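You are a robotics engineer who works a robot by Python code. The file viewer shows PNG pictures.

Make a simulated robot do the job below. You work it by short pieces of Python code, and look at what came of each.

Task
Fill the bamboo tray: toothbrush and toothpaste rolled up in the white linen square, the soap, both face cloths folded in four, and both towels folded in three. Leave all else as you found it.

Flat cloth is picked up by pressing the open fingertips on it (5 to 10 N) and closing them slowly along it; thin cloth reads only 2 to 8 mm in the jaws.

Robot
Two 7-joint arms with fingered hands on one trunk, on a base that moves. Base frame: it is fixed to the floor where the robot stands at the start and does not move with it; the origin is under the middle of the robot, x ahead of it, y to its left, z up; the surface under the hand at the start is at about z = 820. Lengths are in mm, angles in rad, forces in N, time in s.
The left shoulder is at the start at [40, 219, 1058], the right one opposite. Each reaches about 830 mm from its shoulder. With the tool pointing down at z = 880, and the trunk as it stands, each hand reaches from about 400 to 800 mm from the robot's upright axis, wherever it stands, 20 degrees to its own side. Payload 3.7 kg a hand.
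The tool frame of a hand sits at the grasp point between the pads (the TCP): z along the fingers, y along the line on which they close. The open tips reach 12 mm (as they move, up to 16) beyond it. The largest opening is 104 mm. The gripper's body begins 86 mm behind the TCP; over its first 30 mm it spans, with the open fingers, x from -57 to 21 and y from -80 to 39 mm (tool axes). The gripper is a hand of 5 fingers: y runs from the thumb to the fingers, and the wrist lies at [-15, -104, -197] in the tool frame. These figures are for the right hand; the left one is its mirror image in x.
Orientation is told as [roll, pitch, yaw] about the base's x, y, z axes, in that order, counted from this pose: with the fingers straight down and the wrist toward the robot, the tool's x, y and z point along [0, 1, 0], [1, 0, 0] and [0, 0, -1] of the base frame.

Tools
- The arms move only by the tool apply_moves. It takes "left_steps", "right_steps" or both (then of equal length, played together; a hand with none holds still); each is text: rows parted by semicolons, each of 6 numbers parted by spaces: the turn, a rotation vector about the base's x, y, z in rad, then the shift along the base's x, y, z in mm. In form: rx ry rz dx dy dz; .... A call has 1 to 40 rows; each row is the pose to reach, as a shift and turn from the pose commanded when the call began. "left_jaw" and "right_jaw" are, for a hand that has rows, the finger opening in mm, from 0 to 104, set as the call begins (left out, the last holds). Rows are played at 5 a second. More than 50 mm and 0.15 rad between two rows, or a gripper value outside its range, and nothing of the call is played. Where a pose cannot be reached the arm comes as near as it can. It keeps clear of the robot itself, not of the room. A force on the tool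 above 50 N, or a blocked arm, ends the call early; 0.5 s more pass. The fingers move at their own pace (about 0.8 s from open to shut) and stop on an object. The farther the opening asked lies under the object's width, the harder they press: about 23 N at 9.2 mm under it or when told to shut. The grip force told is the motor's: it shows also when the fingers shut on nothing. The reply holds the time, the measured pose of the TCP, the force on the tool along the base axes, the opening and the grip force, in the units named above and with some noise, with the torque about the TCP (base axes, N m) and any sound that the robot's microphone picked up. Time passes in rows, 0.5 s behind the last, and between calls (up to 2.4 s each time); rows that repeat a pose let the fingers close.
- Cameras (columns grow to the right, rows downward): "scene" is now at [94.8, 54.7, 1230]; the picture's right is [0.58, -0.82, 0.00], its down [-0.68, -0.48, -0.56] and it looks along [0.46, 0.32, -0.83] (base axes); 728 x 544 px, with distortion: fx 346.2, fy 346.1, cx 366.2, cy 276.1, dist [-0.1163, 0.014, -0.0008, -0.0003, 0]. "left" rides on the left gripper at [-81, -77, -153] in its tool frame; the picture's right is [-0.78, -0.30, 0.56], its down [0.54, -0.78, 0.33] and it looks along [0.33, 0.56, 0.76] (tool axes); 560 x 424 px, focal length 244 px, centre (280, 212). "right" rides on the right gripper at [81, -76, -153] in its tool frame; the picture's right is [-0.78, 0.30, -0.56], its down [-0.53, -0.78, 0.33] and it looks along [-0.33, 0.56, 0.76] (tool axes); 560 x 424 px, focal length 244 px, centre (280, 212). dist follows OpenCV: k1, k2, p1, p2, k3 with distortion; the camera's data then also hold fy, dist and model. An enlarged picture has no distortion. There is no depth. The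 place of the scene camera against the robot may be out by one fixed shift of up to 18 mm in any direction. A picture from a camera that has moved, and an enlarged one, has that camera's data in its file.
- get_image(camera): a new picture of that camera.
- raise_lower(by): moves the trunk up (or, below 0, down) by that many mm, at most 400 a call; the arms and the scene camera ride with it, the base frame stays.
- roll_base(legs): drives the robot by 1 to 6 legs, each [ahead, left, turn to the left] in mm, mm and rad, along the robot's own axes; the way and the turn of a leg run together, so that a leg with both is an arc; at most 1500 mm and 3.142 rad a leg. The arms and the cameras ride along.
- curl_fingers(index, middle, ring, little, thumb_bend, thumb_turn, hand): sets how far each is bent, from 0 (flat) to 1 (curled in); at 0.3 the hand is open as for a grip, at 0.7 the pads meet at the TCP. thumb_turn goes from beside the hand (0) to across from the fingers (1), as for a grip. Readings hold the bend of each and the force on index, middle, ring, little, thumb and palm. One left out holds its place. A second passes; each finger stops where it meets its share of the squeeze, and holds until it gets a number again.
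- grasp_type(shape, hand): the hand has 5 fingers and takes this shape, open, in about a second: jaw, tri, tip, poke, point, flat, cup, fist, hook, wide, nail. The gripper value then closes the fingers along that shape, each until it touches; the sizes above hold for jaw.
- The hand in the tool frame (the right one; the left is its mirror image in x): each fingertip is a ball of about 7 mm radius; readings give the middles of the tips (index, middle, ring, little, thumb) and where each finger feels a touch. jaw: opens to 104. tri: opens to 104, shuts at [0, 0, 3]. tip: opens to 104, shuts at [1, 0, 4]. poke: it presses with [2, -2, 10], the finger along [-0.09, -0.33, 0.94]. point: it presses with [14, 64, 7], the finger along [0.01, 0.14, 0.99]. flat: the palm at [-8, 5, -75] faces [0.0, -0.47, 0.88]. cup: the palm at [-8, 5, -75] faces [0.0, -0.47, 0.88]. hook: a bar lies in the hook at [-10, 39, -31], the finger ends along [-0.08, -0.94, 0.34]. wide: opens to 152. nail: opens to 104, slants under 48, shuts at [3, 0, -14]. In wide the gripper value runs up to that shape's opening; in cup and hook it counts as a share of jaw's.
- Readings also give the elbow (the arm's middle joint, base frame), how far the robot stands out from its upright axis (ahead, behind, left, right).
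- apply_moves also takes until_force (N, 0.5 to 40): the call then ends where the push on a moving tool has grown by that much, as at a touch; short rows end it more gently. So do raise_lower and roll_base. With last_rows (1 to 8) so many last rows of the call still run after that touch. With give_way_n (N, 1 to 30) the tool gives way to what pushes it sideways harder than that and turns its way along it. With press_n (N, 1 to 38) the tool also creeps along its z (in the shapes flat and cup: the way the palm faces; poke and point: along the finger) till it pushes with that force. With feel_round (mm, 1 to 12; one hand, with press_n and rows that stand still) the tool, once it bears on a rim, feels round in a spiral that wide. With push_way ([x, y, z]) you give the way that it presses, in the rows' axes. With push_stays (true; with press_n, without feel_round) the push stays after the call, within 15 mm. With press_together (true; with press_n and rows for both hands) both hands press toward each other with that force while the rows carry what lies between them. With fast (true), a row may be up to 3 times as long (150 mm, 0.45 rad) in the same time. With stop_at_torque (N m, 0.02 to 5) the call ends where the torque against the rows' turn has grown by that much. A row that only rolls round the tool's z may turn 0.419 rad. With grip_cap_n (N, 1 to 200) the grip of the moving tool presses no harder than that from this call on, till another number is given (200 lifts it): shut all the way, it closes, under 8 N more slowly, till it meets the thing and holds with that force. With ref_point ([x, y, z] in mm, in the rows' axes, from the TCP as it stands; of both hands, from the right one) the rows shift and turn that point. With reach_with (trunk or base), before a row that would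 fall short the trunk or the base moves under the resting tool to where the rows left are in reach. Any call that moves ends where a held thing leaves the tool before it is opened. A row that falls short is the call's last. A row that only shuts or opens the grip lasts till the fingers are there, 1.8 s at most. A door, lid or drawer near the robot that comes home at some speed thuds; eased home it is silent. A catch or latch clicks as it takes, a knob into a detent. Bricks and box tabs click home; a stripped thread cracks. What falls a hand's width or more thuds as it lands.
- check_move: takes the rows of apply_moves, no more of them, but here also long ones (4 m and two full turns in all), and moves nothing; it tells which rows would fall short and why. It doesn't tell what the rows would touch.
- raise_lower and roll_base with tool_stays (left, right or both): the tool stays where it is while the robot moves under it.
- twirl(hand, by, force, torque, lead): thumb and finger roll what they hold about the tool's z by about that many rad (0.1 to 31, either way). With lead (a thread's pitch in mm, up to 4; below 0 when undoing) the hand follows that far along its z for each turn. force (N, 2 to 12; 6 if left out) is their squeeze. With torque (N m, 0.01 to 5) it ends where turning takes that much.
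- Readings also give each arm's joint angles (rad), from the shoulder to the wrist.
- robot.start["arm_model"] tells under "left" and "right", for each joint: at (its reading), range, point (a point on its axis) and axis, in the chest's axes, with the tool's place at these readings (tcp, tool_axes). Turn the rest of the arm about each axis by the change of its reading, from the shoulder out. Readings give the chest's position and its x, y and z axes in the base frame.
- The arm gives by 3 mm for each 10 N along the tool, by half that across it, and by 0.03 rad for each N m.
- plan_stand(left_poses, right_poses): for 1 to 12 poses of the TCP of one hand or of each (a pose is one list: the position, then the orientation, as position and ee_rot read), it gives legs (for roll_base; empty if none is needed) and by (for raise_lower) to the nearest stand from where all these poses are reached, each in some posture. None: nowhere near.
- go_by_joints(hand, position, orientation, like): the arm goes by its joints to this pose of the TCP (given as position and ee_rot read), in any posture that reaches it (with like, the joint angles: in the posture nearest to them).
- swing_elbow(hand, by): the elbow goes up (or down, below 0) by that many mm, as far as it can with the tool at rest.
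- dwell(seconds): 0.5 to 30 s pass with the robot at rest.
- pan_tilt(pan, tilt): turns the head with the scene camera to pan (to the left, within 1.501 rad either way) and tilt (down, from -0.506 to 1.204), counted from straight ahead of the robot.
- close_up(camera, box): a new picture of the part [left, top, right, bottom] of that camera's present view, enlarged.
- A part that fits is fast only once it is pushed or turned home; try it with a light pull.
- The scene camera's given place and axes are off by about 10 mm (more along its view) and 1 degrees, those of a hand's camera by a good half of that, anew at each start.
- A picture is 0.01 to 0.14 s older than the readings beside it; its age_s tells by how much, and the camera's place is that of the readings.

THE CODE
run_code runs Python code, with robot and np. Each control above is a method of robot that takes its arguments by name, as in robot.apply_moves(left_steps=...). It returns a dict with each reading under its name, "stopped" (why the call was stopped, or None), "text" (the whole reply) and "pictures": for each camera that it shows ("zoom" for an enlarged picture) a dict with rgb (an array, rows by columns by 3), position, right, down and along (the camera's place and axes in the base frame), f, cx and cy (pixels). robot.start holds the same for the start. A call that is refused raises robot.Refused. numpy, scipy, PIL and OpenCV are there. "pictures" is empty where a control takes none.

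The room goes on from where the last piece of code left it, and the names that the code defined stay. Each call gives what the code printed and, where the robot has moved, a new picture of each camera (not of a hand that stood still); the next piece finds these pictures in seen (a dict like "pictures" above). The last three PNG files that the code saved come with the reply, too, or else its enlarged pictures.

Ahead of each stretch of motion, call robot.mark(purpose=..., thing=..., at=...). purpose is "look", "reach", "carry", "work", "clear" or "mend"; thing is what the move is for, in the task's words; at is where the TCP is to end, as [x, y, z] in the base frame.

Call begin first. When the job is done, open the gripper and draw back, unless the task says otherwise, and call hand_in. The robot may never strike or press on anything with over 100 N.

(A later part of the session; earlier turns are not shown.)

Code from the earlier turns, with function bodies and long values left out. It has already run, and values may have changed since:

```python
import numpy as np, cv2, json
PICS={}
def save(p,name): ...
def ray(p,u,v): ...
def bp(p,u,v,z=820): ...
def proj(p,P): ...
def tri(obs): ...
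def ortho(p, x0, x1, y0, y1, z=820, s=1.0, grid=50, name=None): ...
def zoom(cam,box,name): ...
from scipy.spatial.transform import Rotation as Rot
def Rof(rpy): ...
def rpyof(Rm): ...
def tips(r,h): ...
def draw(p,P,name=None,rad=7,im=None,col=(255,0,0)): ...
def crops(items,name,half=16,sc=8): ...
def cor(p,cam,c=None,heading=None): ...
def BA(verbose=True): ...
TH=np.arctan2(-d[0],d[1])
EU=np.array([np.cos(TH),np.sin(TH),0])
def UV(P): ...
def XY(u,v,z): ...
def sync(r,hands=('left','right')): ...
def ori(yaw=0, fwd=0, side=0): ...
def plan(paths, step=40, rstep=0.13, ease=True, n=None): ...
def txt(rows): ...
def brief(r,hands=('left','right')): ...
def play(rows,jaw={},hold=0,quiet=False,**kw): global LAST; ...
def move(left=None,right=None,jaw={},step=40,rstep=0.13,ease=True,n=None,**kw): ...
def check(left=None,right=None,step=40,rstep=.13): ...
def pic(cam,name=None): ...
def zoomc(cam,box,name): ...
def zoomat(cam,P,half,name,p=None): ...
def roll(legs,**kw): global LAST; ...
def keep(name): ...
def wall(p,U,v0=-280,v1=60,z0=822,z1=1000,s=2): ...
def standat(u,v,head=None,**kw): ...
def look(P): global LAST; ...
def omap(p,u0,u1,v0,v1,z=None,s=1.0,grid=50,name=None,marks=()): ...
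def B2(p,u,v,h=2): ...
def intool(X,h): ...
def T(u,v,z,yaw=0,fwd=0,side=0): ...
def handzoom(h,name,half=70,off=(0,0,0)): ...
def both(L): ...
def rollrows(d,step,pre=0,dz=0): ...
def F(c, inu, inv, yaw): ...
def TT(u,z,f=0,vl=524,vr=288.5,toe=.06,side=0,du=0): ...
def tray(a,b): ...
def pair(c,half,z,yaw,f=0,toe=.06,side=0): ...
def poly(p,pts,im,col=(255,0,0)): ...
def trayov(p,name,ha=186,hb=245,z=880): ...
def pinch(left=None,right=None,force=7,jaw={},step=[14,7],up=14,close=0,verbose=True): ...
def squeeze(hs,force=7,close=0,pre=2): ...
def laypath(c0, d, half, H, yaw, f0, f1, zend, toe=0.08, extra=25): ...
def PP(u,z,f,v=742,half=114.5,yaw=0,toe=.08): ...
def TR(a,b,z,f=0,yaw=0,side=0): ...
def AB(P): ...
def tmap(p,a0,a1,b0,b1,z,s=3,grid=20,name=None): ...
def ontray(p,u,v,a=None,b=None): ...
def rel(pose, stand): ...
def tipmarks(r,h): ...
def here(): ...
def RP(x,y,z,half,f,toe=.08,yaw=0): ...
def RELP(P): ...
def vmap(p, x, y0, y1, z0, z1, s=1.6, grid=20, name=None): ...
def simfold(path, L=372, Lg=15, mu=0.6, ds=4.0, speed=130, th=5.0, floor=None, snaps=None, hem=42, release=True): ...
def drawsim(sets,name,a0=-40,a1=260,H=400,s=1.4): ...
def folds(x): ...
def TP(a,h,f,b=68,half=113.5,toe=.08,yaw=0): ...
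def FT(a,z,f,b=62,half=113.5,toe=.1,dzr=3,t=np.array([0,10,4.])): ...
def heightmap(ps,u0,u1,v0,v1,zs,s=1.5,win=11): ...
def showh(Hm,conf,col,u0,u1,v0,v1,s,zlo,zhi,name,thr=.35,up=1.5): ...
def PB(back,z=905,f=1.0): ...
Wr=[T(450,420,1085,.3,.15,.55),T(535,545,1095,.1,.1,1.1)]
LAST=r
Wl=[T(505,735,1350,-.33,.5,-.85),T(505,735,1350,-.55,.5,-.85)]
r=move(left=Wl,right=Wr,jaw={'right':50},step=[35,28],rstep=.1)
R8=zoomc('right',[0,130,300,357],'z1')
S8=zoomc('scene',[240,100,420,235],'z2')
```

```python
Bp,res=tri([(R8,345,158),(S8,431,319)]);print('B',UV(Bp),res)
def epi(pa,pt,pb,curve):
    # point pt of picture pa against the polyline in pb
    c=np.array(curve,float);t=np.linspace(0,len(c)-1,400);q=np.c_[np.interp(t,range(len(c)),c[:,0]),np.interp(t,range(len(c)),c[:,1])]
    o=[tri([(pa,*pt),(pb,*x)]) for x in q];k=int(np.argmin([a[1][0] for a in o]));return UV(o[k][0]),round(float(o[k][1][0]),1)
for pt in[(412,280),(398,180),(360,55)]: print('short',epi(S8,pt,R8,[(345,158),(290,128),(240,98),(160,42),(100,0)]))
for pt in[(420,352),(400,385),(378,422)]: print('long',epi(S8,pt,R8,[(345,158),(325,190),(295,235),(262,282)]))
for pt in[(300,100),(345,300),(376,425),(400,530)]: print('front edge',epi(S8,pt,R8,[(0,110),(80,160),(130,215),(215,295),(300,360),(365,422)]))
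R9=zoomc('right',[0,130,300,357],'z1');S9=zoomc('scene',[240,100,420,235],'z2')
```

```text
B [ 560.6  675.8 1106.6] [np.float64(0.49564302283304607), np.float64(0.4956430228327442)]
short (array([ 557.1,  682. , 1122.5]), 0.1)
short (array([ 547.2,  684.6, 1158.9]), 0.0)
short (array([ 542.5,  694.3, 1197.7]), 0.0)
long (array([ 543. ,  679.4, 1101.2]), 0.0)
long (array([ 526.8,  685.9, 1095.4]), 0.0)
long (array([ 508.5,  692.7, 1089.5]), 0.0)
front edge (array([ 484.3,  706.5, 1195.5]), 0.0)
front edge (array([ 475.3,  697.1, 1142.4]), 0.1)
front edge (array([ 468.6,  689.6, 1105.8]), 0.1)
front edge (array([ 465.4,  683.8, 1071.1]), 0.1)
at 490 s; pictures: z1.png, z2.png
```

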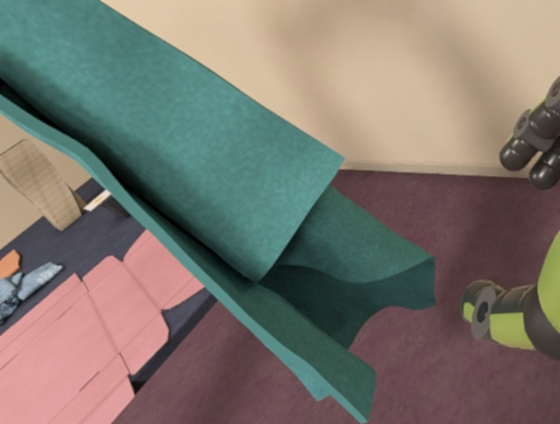

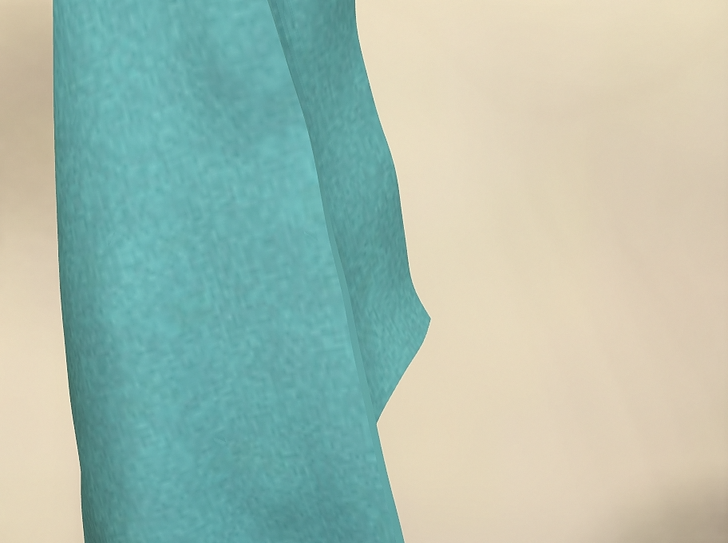

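```python
G=XY(539,684.5,1122)
def CL(back,yaw,side=1.05,f=0,G=None,off=0):
    Rm=ori(TH+yaw,f,side);return (G-Rm@[0,-3+off,3+back],Rm)
for y in(.7,.9,1.1):
    print(y);check(right=[CL(75,y-.15,G=G),CL(45,y,G=G),CL(0,y,G=G)],step=25)
for y in(-.9,-1.1): check(left=[T(505,735,1350,y,.5,-.85)])
```

```text
0.7
9 rows: right hand would fall short: row 6, 7, 8 (row 6: the arm is stretched; short by 19.0 mm and 0.122 rad; another posture of the arm reaches the last pose; with reach_with the robot looks for a place from which the rows are in reach)
right fingertips at the last pose, as now bent (base frame): [[489.0, 765.0, 1129.0], [495.0, 758.0, 1114.0], [510.0, 689.0, 1129.0], [518.0, 680.0, 1122.0], [447.0, 714.0, 1122.0]]
0.9
10 rows: right hand would fall short: row 5, 6, 7, 8, 9, 10 (row 5: the arm is stretched; short by 18.0 mm and 0.122 rad; no clear posture reaches the last pose from here; it does with the base 100.0 mm ahead and 0.0 to the left; it does with the tool turned by [0.349, 0.209, -0.314] rad about the base axes; with reach_with the robot looks for a place from which the rows are in reach)
right fingertips at the last pose, as now bent (base frame): [[483.0, 768.0, 1129.0], [490.0, 763.0, 1114.0], [519.0, 699.0, 1129.0], [528.0, 690.0, 1122.0], [452.0, 711.0, 1122.0]]
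1.1
11 rows: right hand would fall short: row 4, 5, 6, 7, 8, 9, 10, 11 (row 4: the arm is stretched; short by 6.0 mm and 0.035 rad; no clear posture reaches the last pose from here; it does with the base 100.0 mm ahead and 0.0 to the left and the trunk moved by 150.0; with reach_with the robot looks for a place from which the rows are in reach)
right fingertips at the last pose, as now bent (base frame): [[476.0, 771.0, 1129.0], [484.0, 767.0, 1114.0], [525.0, 710.0, 1129.0], [536.0, 703.0, 1122.0], [457.0, 708.0, 1122.0]]
4 rows: left hand would fall short: row 3, 4 (row 3: the arm is stretched; short by 0.0 mm and 0.14 rad; the last pose is in reach with the trunk moved by 100.0 mm; with reach_with the robot looks for a place from which the rows are in reach)
left fingertips at the last pose, as now bent (base frame): [[428.0, 770.0, 1359.0], [440.0, 776.0, 1347.0], [465.0, 840.0, 1369.0], [475.0, 845.0, 1363.0], [422.0, 784.0, 1349.0]]
6 rows: left hand would fall short: row 3, 4, 5, 6 (row 3: the arm is stretched; short by 2.0 mm and 0.105 rad; no clear posture reaches the last pose from here; it does with the base 100.0 mm ahead and 0.0 to the left and the trunk moved by 150.0; with reach_with the robot looks for a place from which the rows are in reach)
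left fingertips at the last pose, as now bent (base frame): [[425.0, 771.0, 1359.0], [438.0, 774.0, 1347.0], [475.0, 831.0, 1369.0], [486.0, 835.0, 1363.0], [422.0, 785.0, 1349.0]]
at 490 s; pictures: scene
```

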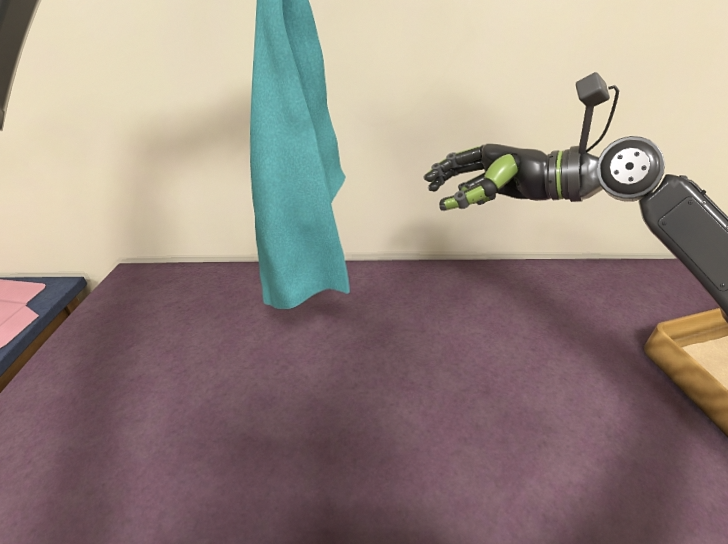

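```python
H0=np.array(LAST['left_position'])
for un,yl_ in[(410,-1.0),(410,-1.15),(380,-1.2)]:
    P=XY(un,740,1345);G2=P+Rot.from_euler('z',yl_+.55).apply(G-H0);y=1.25+(yl_+.55)
    print(un,yl_,UV(G2),y)
    check(left=[T(un,740,1345,yl_,.5,-.85),(None,None),(None,None)],right=[CL(85,y-.15,G=G2),CL(45,y,G=G2),CL(0,y,G=G2)],step=25)
```

```text
410 -1.0 [ 417.8  679.7 1118.3] 0.8
10 rows: every row is in reach
left fingertips at the last pose, as now bent (base frame): [[331.0, 766.0, 1354.0], [344.0, 770.0, 1342.0], [375.0, 831.0, 1364.0], [386.0, 836.0, 1358.0], [327.0, 780.0, 1344.0]]
right fingertips at the last pose, as now bent (base frame): [[365.0, 750.0, 1126.0], [373.0, 744.0, 1110.0], [395.0, 677.0, 1126.0], [403.0, 668.0, 1119.0], [329.0, 695.0, 1118.0]]
410 -1.15 [ 408.7  679.2 1118.3] 0.6500000000000001
12 rows: every row is in reach
left fingertips at the last pose, as now bent (base frame): [[330.0, 766.0, 1354.0], [343.0, 769.0, 1342.0], [383.0, 824.0, 1364.0], [394.0, 827.0, 1358.0], [328.0, 781.0, 1344.0]]
right fingertips at the last pose, as now bent (base frame): [[361.0, 745.0, 1126.0], [367.0, 739.0, 1110.0], [379.0, 669.0, 1125.0], [386.0, 659.0, 1119.0], [317.0, 697.0, 1118.0]]
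380 -1.2 [ 375.6  679.4 1118.3] 0.6000000000000001
13 rows: every row is in reach
left fingertips at the last pose, as now bent (base frame): [[299.0, 763.0, 1354.0], [313.0, 765.0, 1342.0], [355.0, 819.0, 1364.0], [366.0, 821.0, 1358.0], [298.0, 778.0, 1344.0]]
right fingertips at the last pose, as now bent (base frame): [[329.0, 741.0, 1126.0], [335.0, 734.0, 1110.0], [343.0, 664.0, 1125.0], [350.0, 653.0, 1119.0], [283.0, 695.0, 1118.0]]
at 490 s; pictures: scene
```

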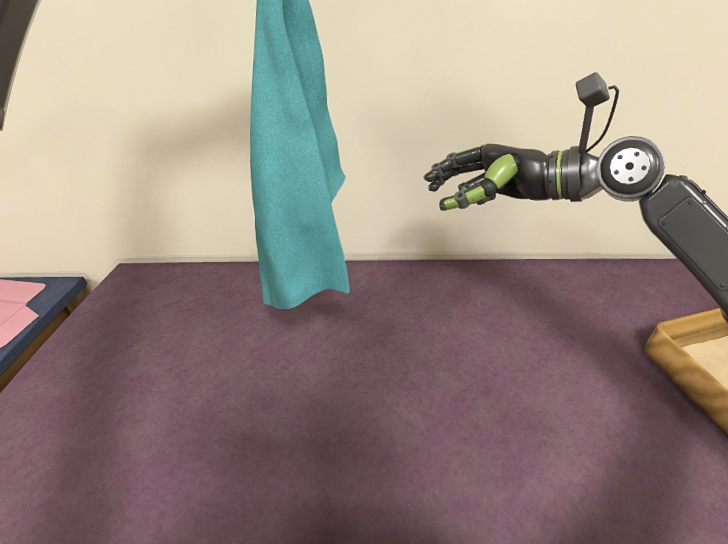

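```python
yl_=-1.08;P=XY(410,740,1345);G2=P+Rot.from_euler('z',yl_+.55).apply(G-H0);y=1.25+(yl_+.55)
r=move(left=[T(410,740,1345,yl_,.5,-.85)],right=[CL(90,y-.1,G=G2)],jaw={'right':36},n=12)
```

```text
t 493.0 stopped: None
  left uvz [ 411.2  740.3 1345.5] rpy [-0.861, -0.5, -0.974] F [-0.3, -0.2, 0.1] open 6.2 grip 22.8 ff [0.0, 0.1, 0.0, 0.0, 0.0, 0.1]
  right uvz [ 462.8  615.9 1165.3] rpy [1.047, 0.004, 0.716] F [-0.2, -0.1, 0.4] open 36.4 grip 0.1 ff [0.0, 0.0, 0.0, 0.0, 0.1, 0.0]
  > left joints allow a turn about the tool's z of: [0.349, -1.047]
  > right joints allow a turn about the tool's z of: [1.396, -1.396]
at 493 s; pictures: scene, right, left
```

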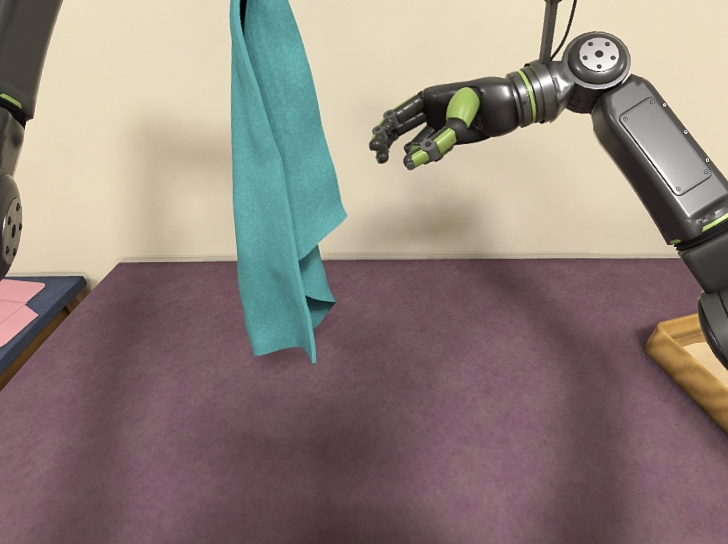

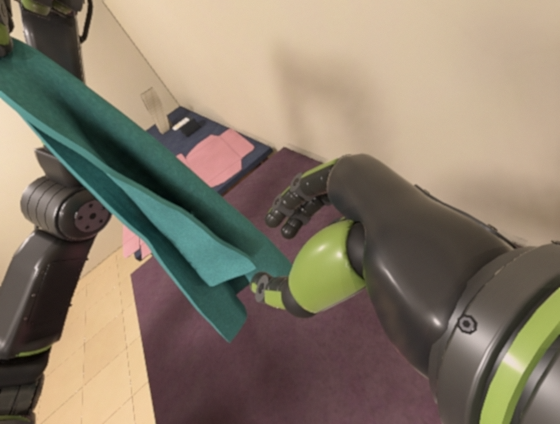

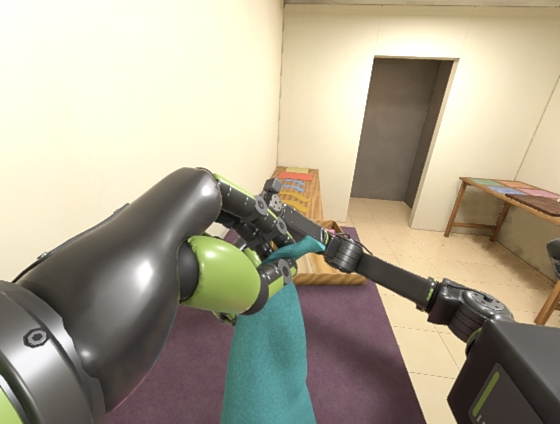

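```python
Bq=XY(430,660,1100)
R8=zoomat('right',Bq,130,'z1');S8=zoomat('scene',Bq,100,'z2')
```

```text
at 495 s; pictures: z1.png, z2.png
```

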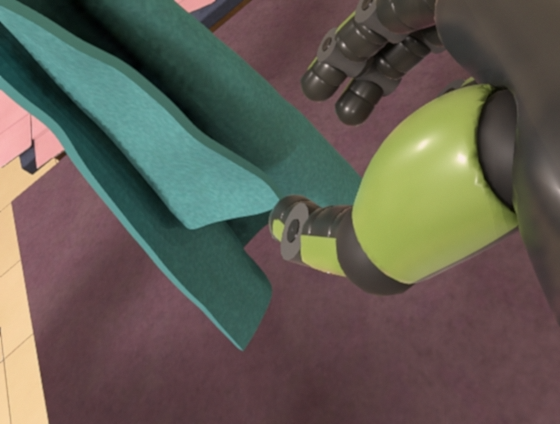

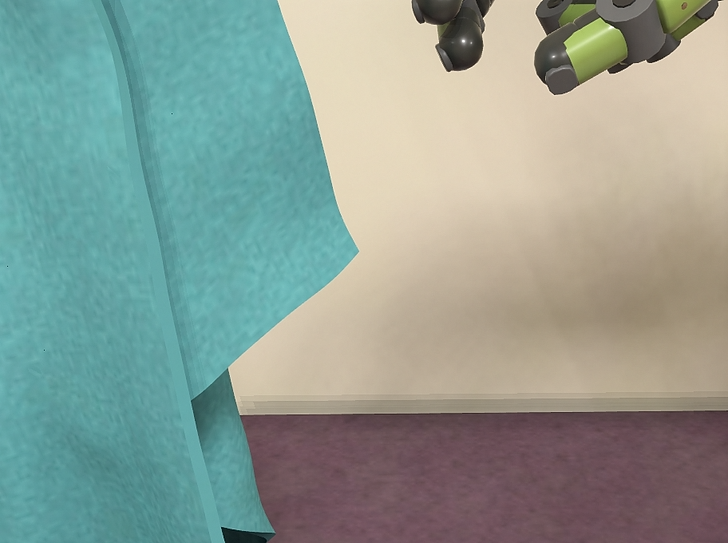

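```python
B1,res=tri([(R8,278,203),(S8,359,251)]);print('B',UV(B1),res)
for pt in[(338,210),(315,120),(285,15)]: print('short',epi(S8,pt,R8,[(278,203),(262,175),(200,135),(125,62),(75,35),(25,0)]))
for pt in[(335,277),(280,320),(215,380)]: print('long',epi(S8,pt,R8,[(278,203),(262,211),(225,219),(190,228)]))
R9=zoomat('right',Bq,130,'z1');S9=zoomat('scene',Bq,100,'z2')
```

```text
B [ 433.1  661.6 1107.3] [np.float64(1.0280513133662739), np.float64(1.0280513133663434)]
short (array([ 436.1,  668.5, 1120.1]), 0.0)
short (array([ 430.9,  674. , 1149.6]), 0.0)
short (array([ 429.1,  680.7, 1178.9]), 0.1)
long (array([ 416.9,  669.2, 1107.2]), 0.0)
long (array([ 401.7,  684.7, 1101.2]), 0.0)
long (array([ 388.2,  702.9, 1089.4]), 0.0)
at 498 s; pictures: z1.png, z2.png
```

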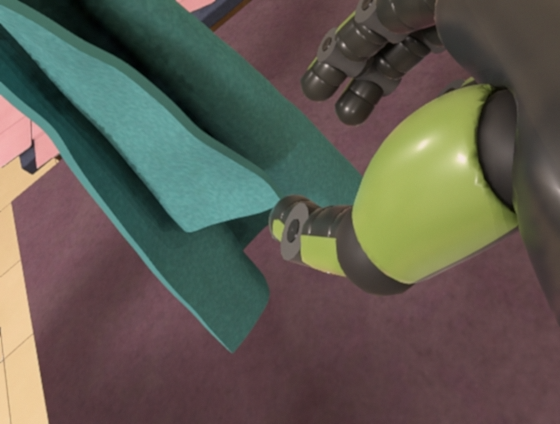

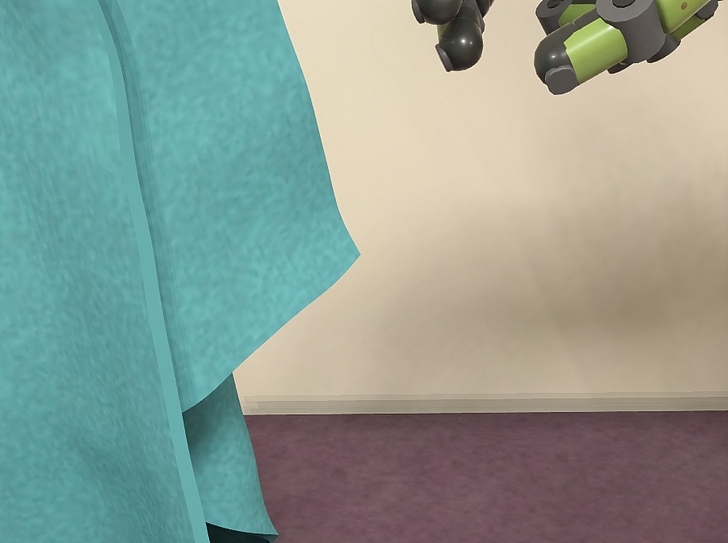

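```python
G=XY(416,679,1124.5)
W=[CL(48,.78,1.1,G=G),CL(0,.8,1.1,G=G)]
check(right=W,step=15)
robot.mark(purpose='reach',thing='teal towel',at=list(map(float,W[-1][0])))
r=move(right=W,step=[16,12])
print(np.array([UV(t) for t in tips(r,'right')[[0,1,4]]]))
handzoom('right','z1',90);zoomat('scene',G,80,'z2')
```

```text
7 rows: every row is in reach
right fingertips at the last pose, as now bent (base frame): [[360.0, 743.0, 1132.0], [366.0, 738.0, 1116.0], [393.0, 676.0, 1129.0], [401.0, 668.0, 1122.0], [332.0, 700.0, 1125.0]]
t 502.2 stopped: None
  right uvz [ 420.8  680.5 1124.7] rpy [1.1, 0.006, 0.902] F [0.1, -0.5, -0.1] open 36.4 grip 0.1 ff [0.1, 0.1, 0.1, 0.0, 0.1, 0.0]
  > right joints allow a turn about the tool's z of: [1.571, -1.571]
[[ 433.1  703.3 1130. ]
 [ 438.7  698.2 1115. ]
 [ 400.8  663.  1123.7]]
at 502 s; pictures: scene, right, z1.png, z2.png
```

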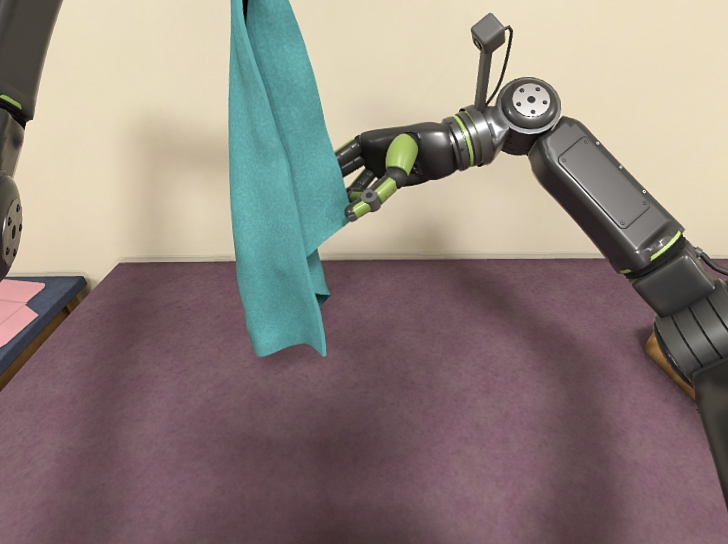

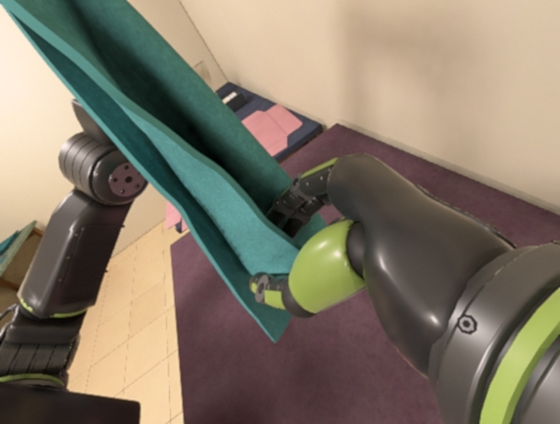

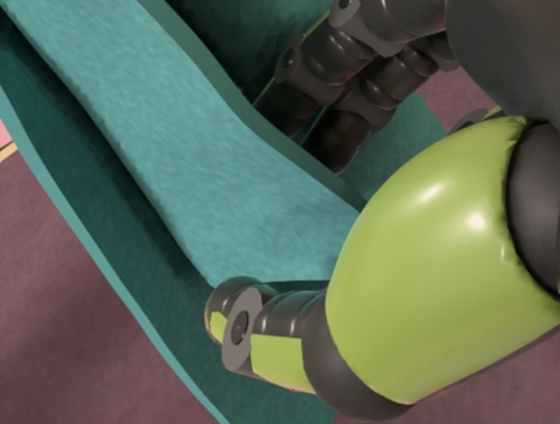

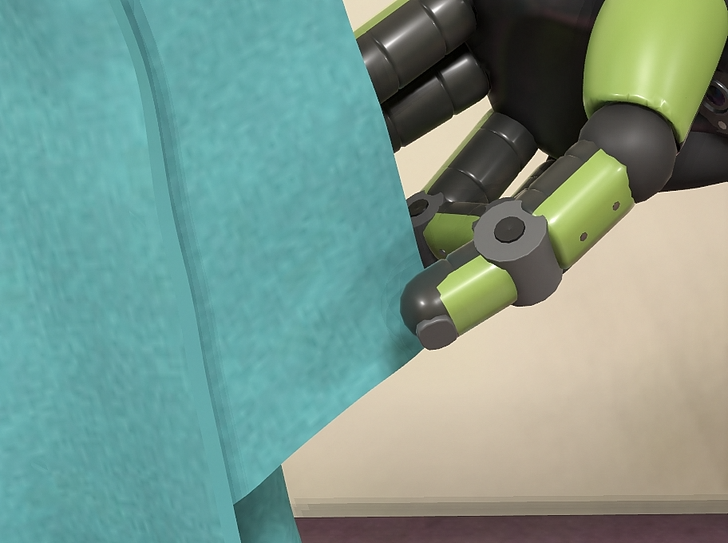

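```python
r=move(right=[(None,None)],hold=2,jaw={'right':0},quiet=True)
print(r['right_opening'],r['right_gripper_force'],r['right_fingertips'])
robot.mark(purpose='work',thing='teal towel',at=list(map(float,RP(540,0,1290,120,.5)['right'][0])))
r=move(right=[T(440,635,1150,.65,.05,1.0)],step=18)
handzoom('right','z1',90);zoomat('scene',np.array(r['right_position']),80,'z2')
```

```text
0.1 22.7 [[9.4, 1.2, 3.1], [-7.6, 2.5, 4.6], [-24.9, -8.7, -61.6], [-35.2, -8.2, -66.3], [-0.7, -10.1, 4.0]]
t 506.2 stopped: None
  right uvz [ 439.9  635.4 1150.3] rpy [0.998, -0.049, 0.754] F [0.2, -0.4, 0.4] open 0.1 grip 22.9 ff [0.0, 0.1, 0.0, 0.0, 0.1, 0.0]
  > right joints allow a turn about the tool's z of: [1.571, -1.571]
at 507 s; pictures: scene, right, z1.png, z2.png
```

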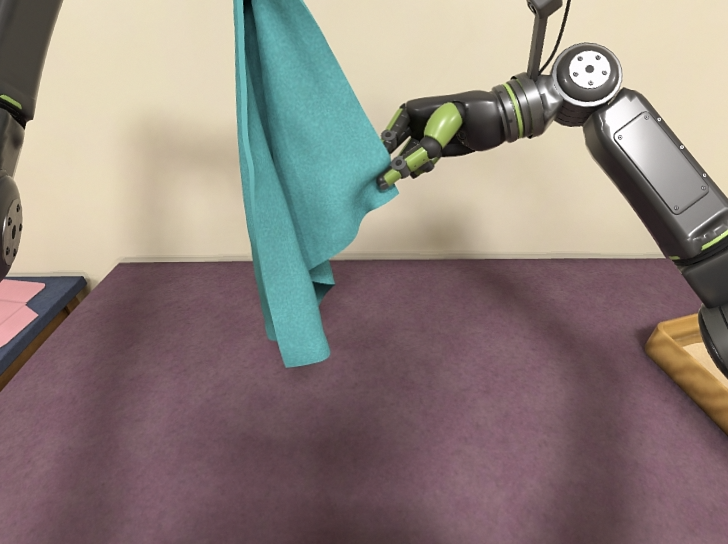

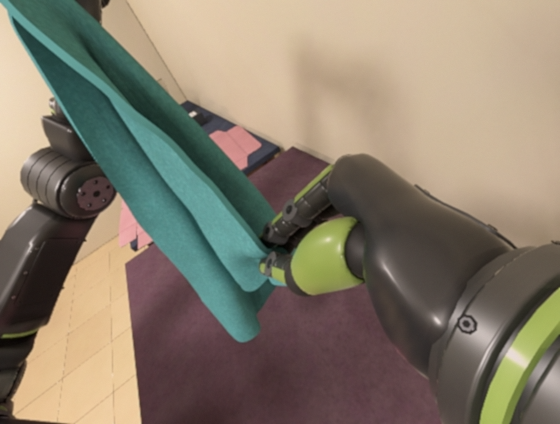

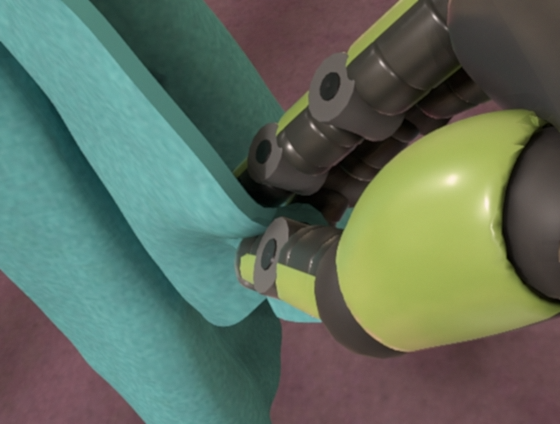

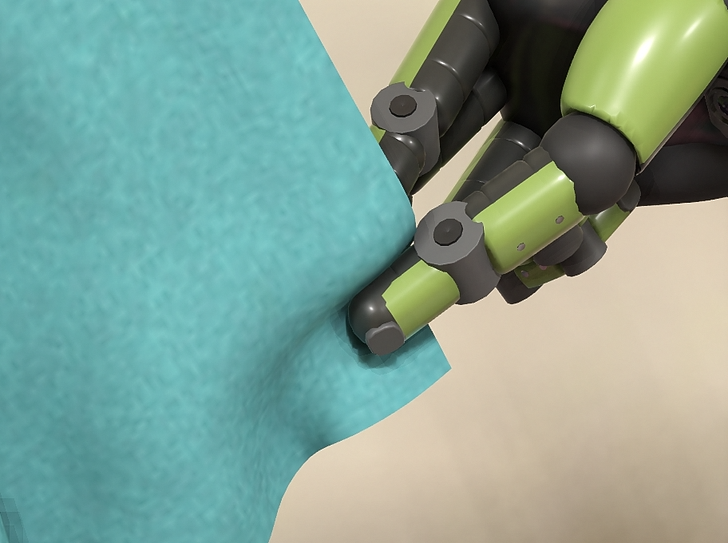

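```python
def two(c,d,ol,orr):
    c=np.array(c,float);d=np.array(d,float)
    return dict(left=T(*(c+d/2),*ol),right=T(*(c-d/2),*orr))
def dirv(n,el,du=0): return n*np.array([du,np.cos(el)*np.sqrt(1-du*du),np.sin(el)])
W=[two((450,680,1265),dirv(226,.7,-.08),(-.75,.5,-.85),(.45,.2,.7)),two((475,670,1285),dirv(229,.33,-.03),(-.42,.5,-.75),(.25,.38,.35)),two((490,662,1295),dirv(232,0),(-.15,.5,-.6),(.1,.5,.1))]
check(**both(W),step=28,rstep=.1)
r=move(**both(W),step=28,rstep=.1)
zz=zoomc('scene',[130,0,600,351],'z1')
```

```text
14 rows: every row is in reach
left fingertips at the last pose, as now bent (base frame): [[418.0, 813.0, 1302.0], [420.0, 827.0, 1293.0], [388.0, 882.0, 1328.0], [391.0, 894.0, 1325.0], [403.0, 819.0, 1294.0]]
right fingertips at the last pose, as now bent (base frame): [[434.0, 603.0, 1293.0], [439.0, 587.0, 1291.0], [406.0, 556.0, 1348.0], [406.0, 543.0, 1351.0], [427.0, 591.0, 1287.0]]
t 512.6 stopped: None
  left uvz [ 489.8  776.2 1296.1] rpy [-0.612, -0.51, -0.05] F [0.4, -5.9, -0.6] open 4.7 grip 23.2 ff [0.0, 0.1, 0.0, 0.0, 0.0, 0.0]
  right uvz [ 490.4  549.8 1296. ] rpy [0.098, -0.5, 0.202] F [-1.1, 4.7, -1.0] open 0.1 grip 23.2 ff [0.0, 0.1, 0.0, 0.0, 0.0, 0.1]
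  > left joints allow a turn about the tool's z of: [1.571, -1.745]
  > right joints allow a turn about the tool's z of: [1.745, -1.571]
at 513 s; pictures: scene, right, left, z1.png
```

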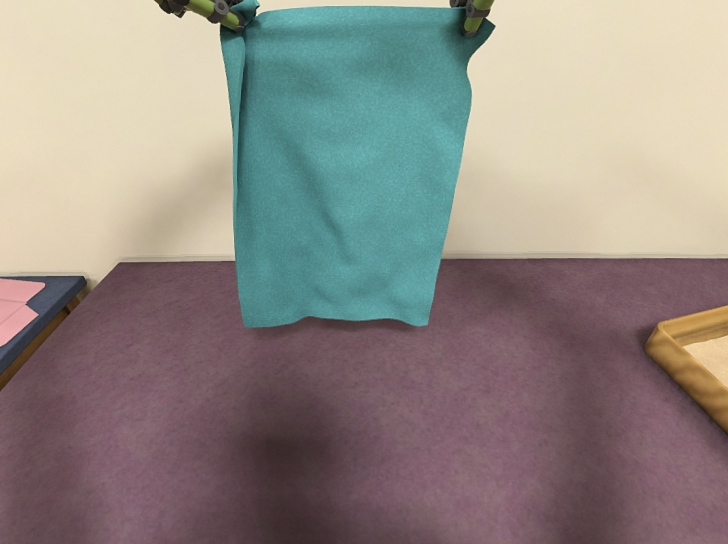

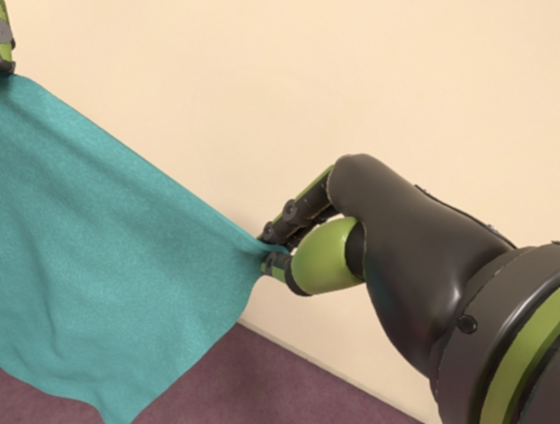

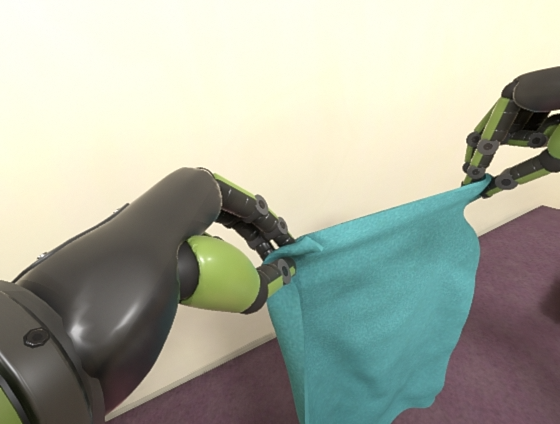

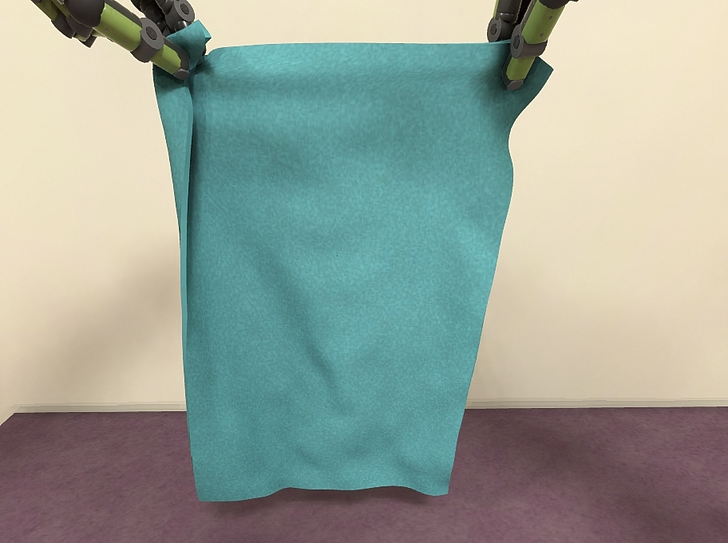

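```python
robot.mark(purpose='work',thing='teal towel (take the left corner flat)',at=list(map(float,XY(480,760,1140))))
W=[two((488,668,1280),dirv(220,-.45),(-.15,.4,-.7),(.08,.5,-.05)),two((485,668,1250),dirv(212,-1.1,-.03),(-.2,.15,-.9),(.05,.45,-.3))]
for w in W: print(UV(w['left'][0]),UV(w['right'][0]))
check(**both(W),step=25,rstep=.1)
r=move(**both(W),step=22,rstep=.08)
zz=zoomc('scene',[130,0,600,351],'z1')
```

```text
[ 488.   767.  1232.2] [ 488.   569.  1327.8]
[ 481.8  716.1 1155.5] [ 488.2  619.9 1344.5]
8 rows: every row is in reach
left fingertips at the last pose, as now bent (base frame): [[417.0, 751.0, 1162.0], [419.0, 761.0, 1147.0], [406.0, 828.0, 1176.0], [408.0, 839.0, 1169.0], [401.0, 759.0, 1156.0]]
right fingertips at the last pose, as now bent (base frame): [[428.0, 675.0, 1340.0], [428.0, 658.0, 1343.0], [391.0, 657.0, 1406.0], [388.0, 647.0, 1413.0], [417.0, 664.0, 1338.0]]
t 515.1 stopped: None
  left uvz [ 483.   717.5 1155.8] rpy [-0.906, -0.152, -0.095] F [0.3, -1.9, 2.8] open 4.4 grip 22.4 ff [0.1, 0.0, 0.0, 0.0, 0.0, 0.1]
  right uvz [ 488.6  621.8 1343. ] rpy [-0.307, -0.451, 0.153] F [-0.6, 1.1, -4.0] open 0.1 grip 22.7 ff [0.1, 0.0, 0.0, 0.0, 0.0, 0.1]
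  > left joints allow a turn about the tool's z of: [2.094, -1.92]
  > right joints allow a turn about the tool's z of: [0.698, -1.047]
at 515 s; pictures: scene, right, left, z1.png
```

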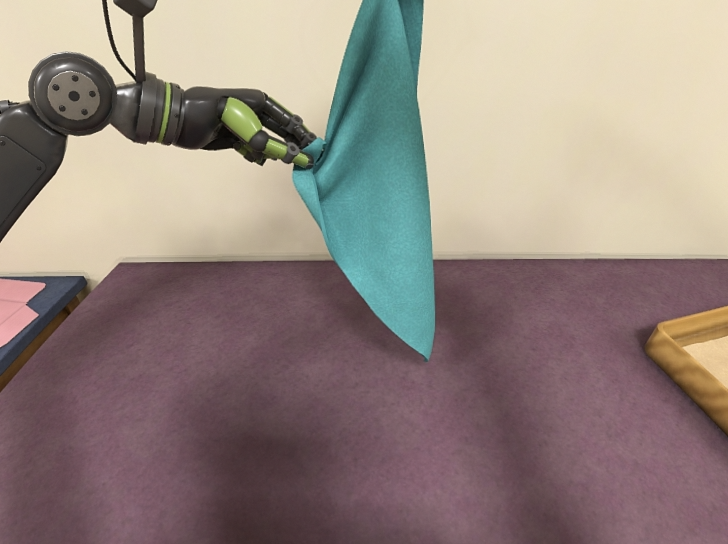

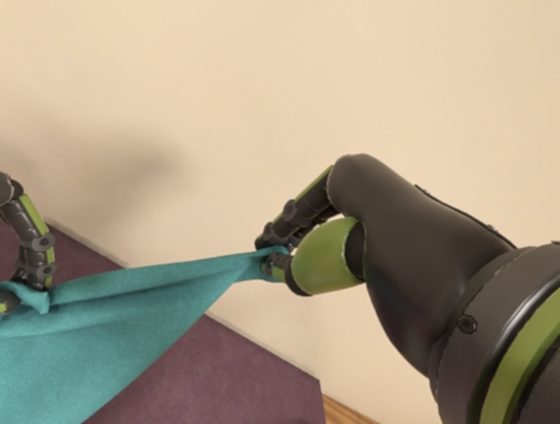

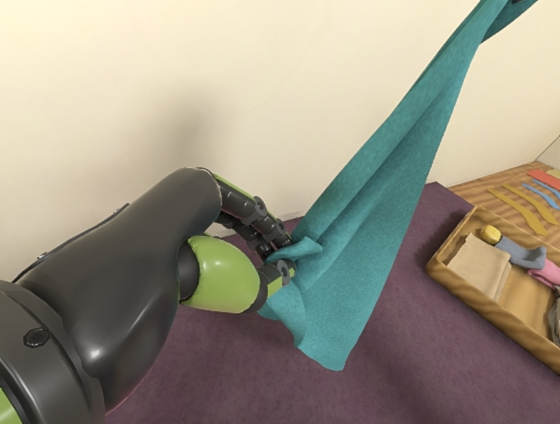

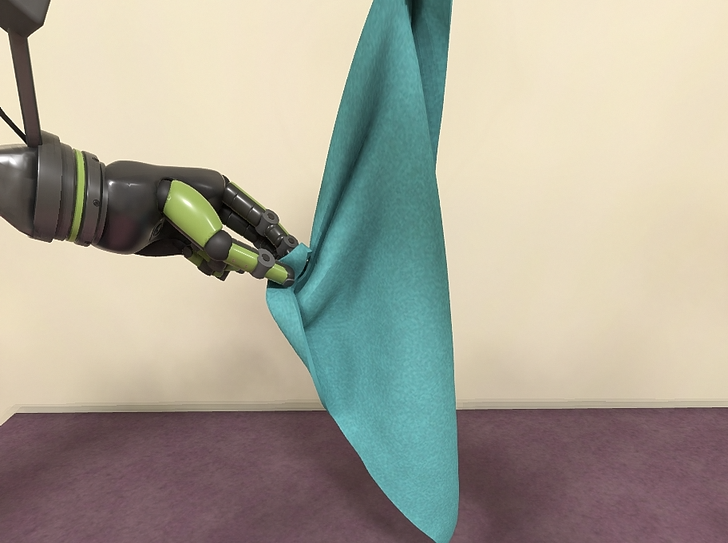

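```python
r=move(left=[T(482,708,1160,-.2,.15,-.9)],n=2,jaw={'left':44},quiet=True)
r=move(left=[T(485,750,1160,-.2,.1,-1.0),T(490,775,1145,-.2,.05,-1.1)],step=18)
```

```text
t 520.9 stopped: None
  left uvz [ 489.9  773.9 1144.9] rpy [-1.102, -0.049, -0.093] F [0.3, 0.6, -0.8] open 44.3 grip 0.1 ff [0.0, 0.0, 0.0, 0.1, 0.1, 0.0]
  > left joints allow a turn about the tool's z of: [1.92, -1.745]
at 521 s; pictures: scene, left
```

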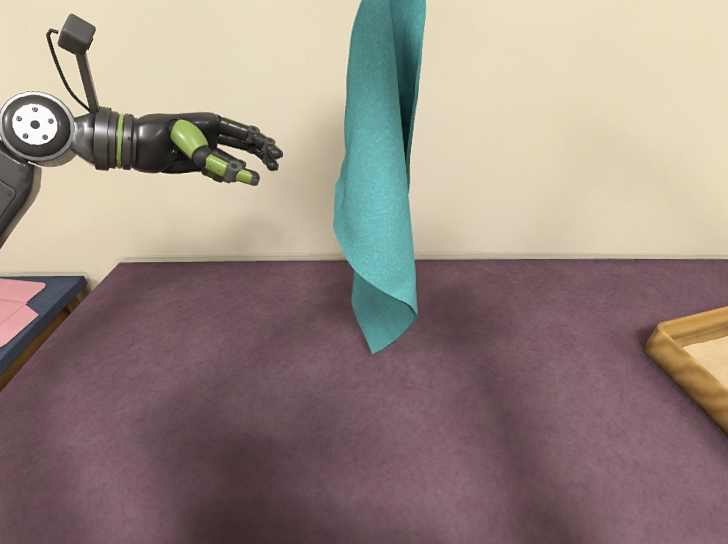

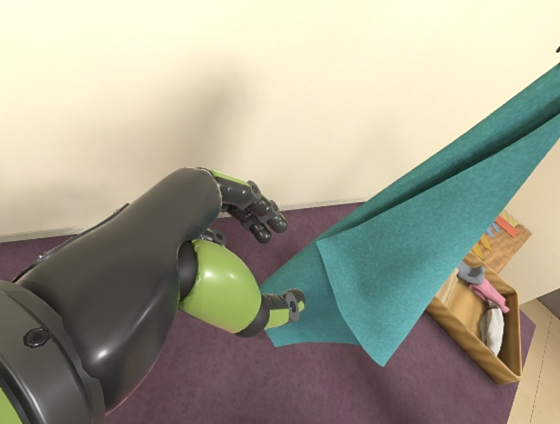

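```python
Bq=XY(490,690,1110)
L8=zoomat('left',Bq,150,'z1');S8=zoomat('scene',Bq,130,'z2')
```

```text
at 522 s; pictures: z1.png, z2.png
```

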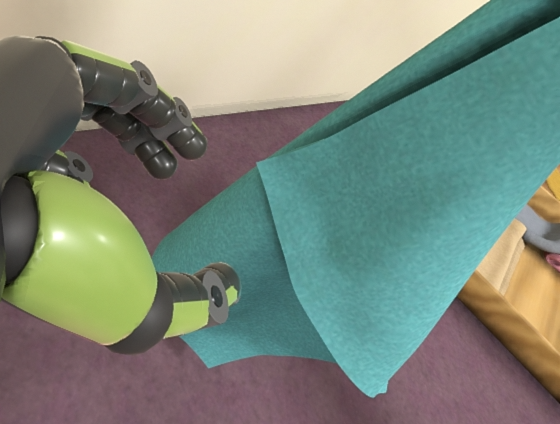

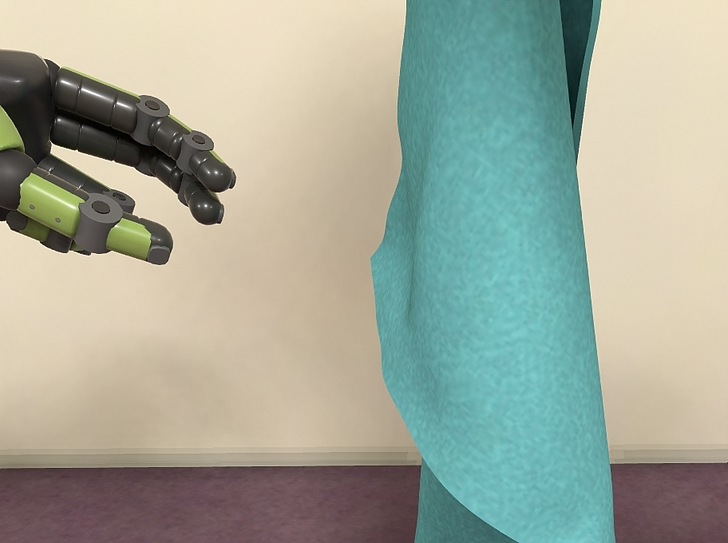

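```python
Ep,res=tri([(L8,258,163),(S8,371,259)]);print('E',UV(Ep),res)
for pt in[(385,235),(402,165),(399,110),(405,20)]: print('short',epi(S8,pt,L8,[(258,163),(300,150),(380,112),(470,65),(560,18)]))
for pt in[(377,320),(384,380),(420,460),(480,520)]: print('long',epi(S8,pt,L8,[(258,163),(275,220),(292,280),(315,330),(345,375),(375,397)]))
H0=np.array(LAST['right_position'])
for un,vn,yr,f,sd in[(420,620,.85,.45,0),(420,620,1.0,.3,0),(420,620,.85,.45,-.3),(420,620,1.1,.2,.2)]:
    print(un,vn,yr,f,sd);check(right=[T(un,vn,1343,yr,f,sd)],step=25)
```

```text
E [ 520.4  691.2 1114.7] [np.float64(2.963257007507862), np.float64(2.9632570075076115)]
short (array([ 518.2,  685.3, 1124.5]), 0.0)
short (array([ 505.2,  675.5, 1160.1]), 0.1)
short (array([ 497. ,  675.6, 1184.4]), 0.1)
short (array([ 487.1,  671.5, 1219.2]), 0.1)
long (array([ 481.1,  688.3, 1097.4]), 0.0)
long (array([ 452.1,  684.2, 1081.6]), 0.0)
long (array([ 417.1,  667.9, 1061.7]), 0.0)
long (array([ 408.1,  642.4, 1036.5]), 0.0)
420 620 0.85 0.45 0
9 rows: every row is in reach
right fingertips at the last pose, as now bent (base frame): [[351.0, 667.0, 1340.0], [365.0, 659.0, 1339.0], [358.0, 619.0, 1401.0], [366.0, 610.0, 1405.0], [353.0, 653.0, 1336.0]]
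420 620 1.0 0.3 0
10 rows: every row is in reach
right fingertips at the last pose, as now bent (base frame): [[349.0, 666.0, 1339.0], [365.0, 659.0, 1339.0], [368.0, 628.0, 1405.0], [378.0, 620.0, 1409.0], [354.0, 651.0, 1337.0]]
420 620 0.85 0.45 -0.3
8 rows: every row is in reach
right fingertips at the last pose, as now bent (base frame): [[352.0, 667.0, 1338.0], [365.0, 657.0, 1342.0], [340.0, 630.0, 1405.0], [345.0, 620.0, 1412.0], [354.0, 652.0, 1337.0]]
420 620 1.1 0.2 0.2
12 rows: every row is in reach
right fingertips at the last pose, as now bent (base frame): [[348.0, 665.0, 1341.0], [364.0, 661.0, 1337.0], [386.0, 632.0, 1401.0], [397.0, 626.0, 1403.0], [354.0, 651.0, 1338.0]]
at 525 s; pictures: scene
```

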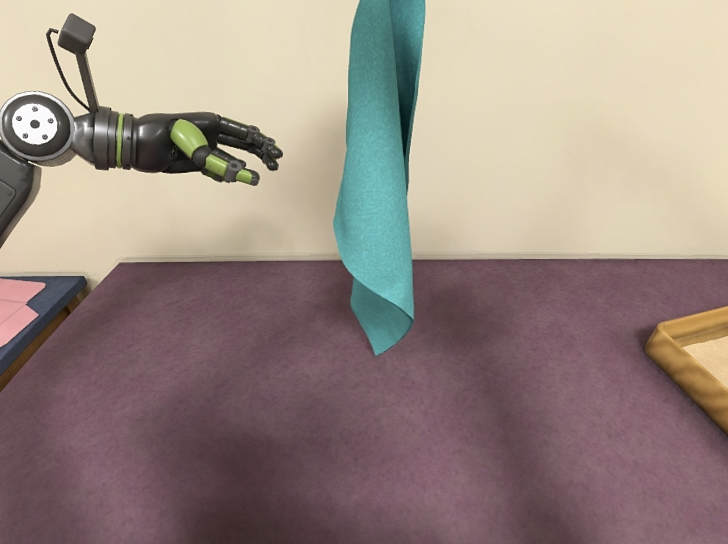

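```python
dy=1.1
P=XY(470,620,1343);G2=P+Rot.from_euler('z',dy).apply(Ep+XY(-20,0,15)-XY(0,0,0)-H0);print(UV(G2))
wr=[T(470,620,1343,.05+dy,.45,-.3)];wl=[CL(85,-.4,-1.1,G=G2)]
check(left=wl+[CL(0,-.45,-1.1,G=G2)],right=wr+[(None,None)],step=25)
```

```text
[ 414.3  660.2 1127.5]
19 rows: every row is in reach
left fingertips at the last pose, as now bent (base frame): [[374.0, 683.0, 1135.0], [377.0, 690.0, 1119.0], [364.0, 760.0, 1132.0], [366.0, 770.0, 1125.0], [321.0, 707.0, 1127.0]]
right fingertips at the last pose, as now bent (base frame): [[400.0, 671.0, 1338.0], [416.0, 665.0, 1342.0], [399.0, 631.0, 1405.0], [407.0, 624.0, 1412.0], [406.0, 656.0, 1337.0]]
at 528 s; pictures: scene
```

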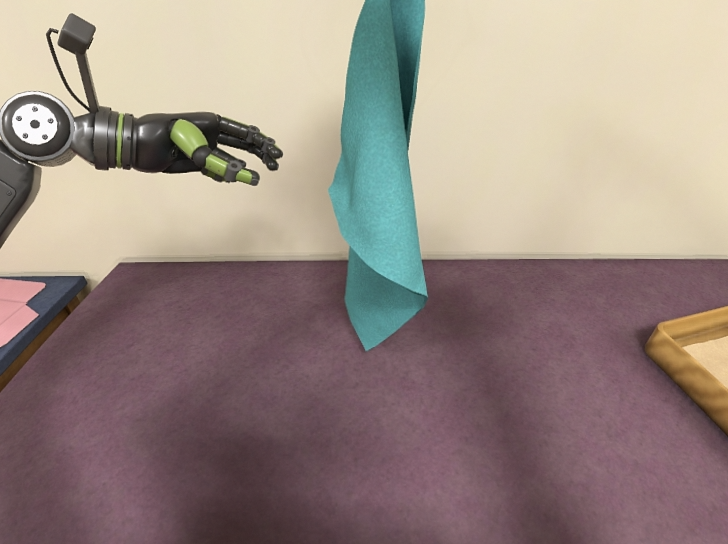

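```python
K=keep('teal9');print(UV(K['scene']['position']))
o,d=ray(K['scene'],367,350)
for u in(430,460,490,520): 
    t=(u-UV(o)[0])/(d@EU);print(UV(o+t*d))
print(UV(tri([(cor(PICS['teal9_left'],'left'),276,347),(K['scene'],373,354)])[0]))
```

```text
[  88.2  655.4 1268.4]
[430.  649.3 897.8]
[460.  648.8 865.3]
[490.  648.2 832.7]
[520.  647.7 800.2]
[462.6 639.1 853.1]
at 528 s; pictures: none, as the robot has not moved
```

```python
robot.mark(purpose='reach',thing='teal towel',at=list(map(float,XY(420,670,1085))))
G2=XY(418,668,1085)
wr=[T(471,620,1338,.05+dy-.1,.45,-.3),T(470,620,1298,.05+dy,.45,-.3)];wl=[T(470,775,1135,-.35,0,-1.1),CL(95,-.42,-1.1,G=G2)]
r=move(left=wl,right=wr,step=[25,12],rstep=.085,jaw={'left':38})
```

```text
t 532.2 stopped: None
  left uvz [ 456.4  745.4 1129.8] rpy [-1.103, -0.005, -0.313] F [0.7, -1.0, 0.8] open 37.1 grip 0.1 ff [0.0, 0.0, 0.0, 0.0, 0.1, 0.0]
  right uvz [ 471.7  621.5 1298.6] rpy [-0.298, -0.447, 1.249] F [0.1, 0.6, -0.8] open 0.1 grip 22.8 ff [0.0, 0.0, 0.0, 0.0, 0.1, 0.1]
  > left joints allow a turn about the tool's z of: [1.92, -1.745]
  > right joints allow a turn about the tool's z of: [2.443, -0.873]
at 532 s; pictures: scene, right, left
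```

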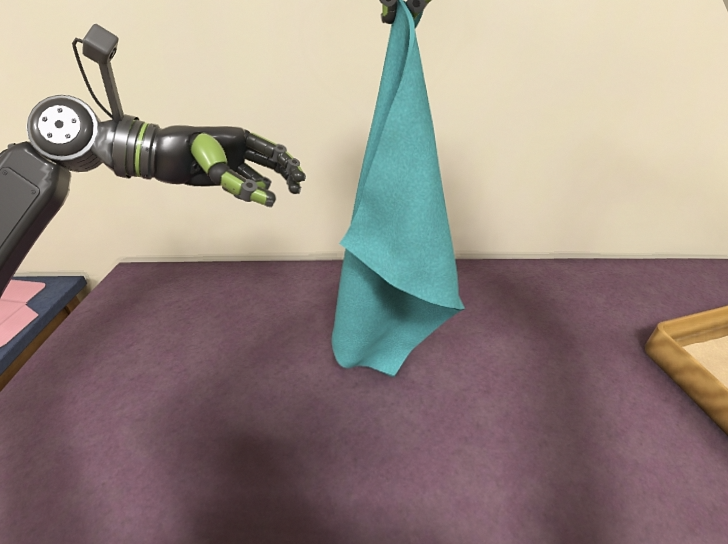

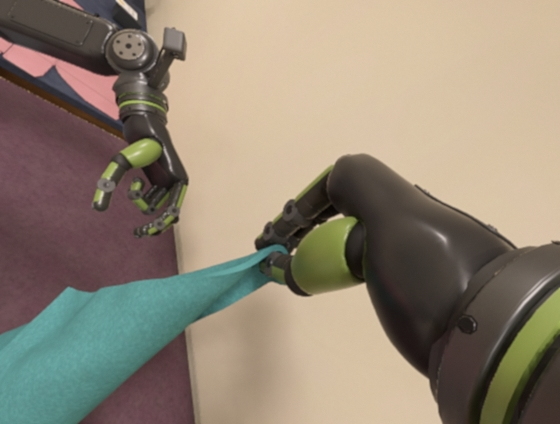

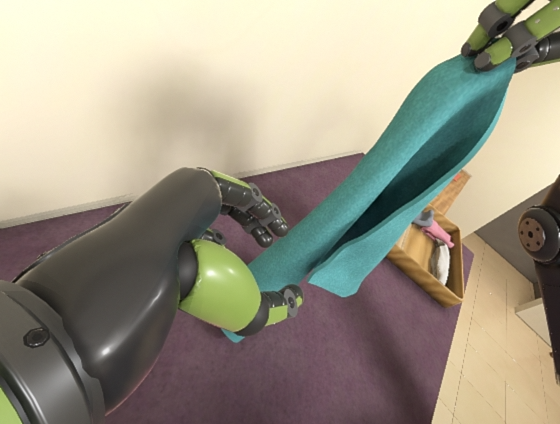

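```python
Bq=XY(430,680,1075)
L8=zoomat('left',Bq,140,'z1');S8=zoomat('scene',Bq,110,'z2')
```

```text
at 534 s; pictures: z1.png, z2.png
```

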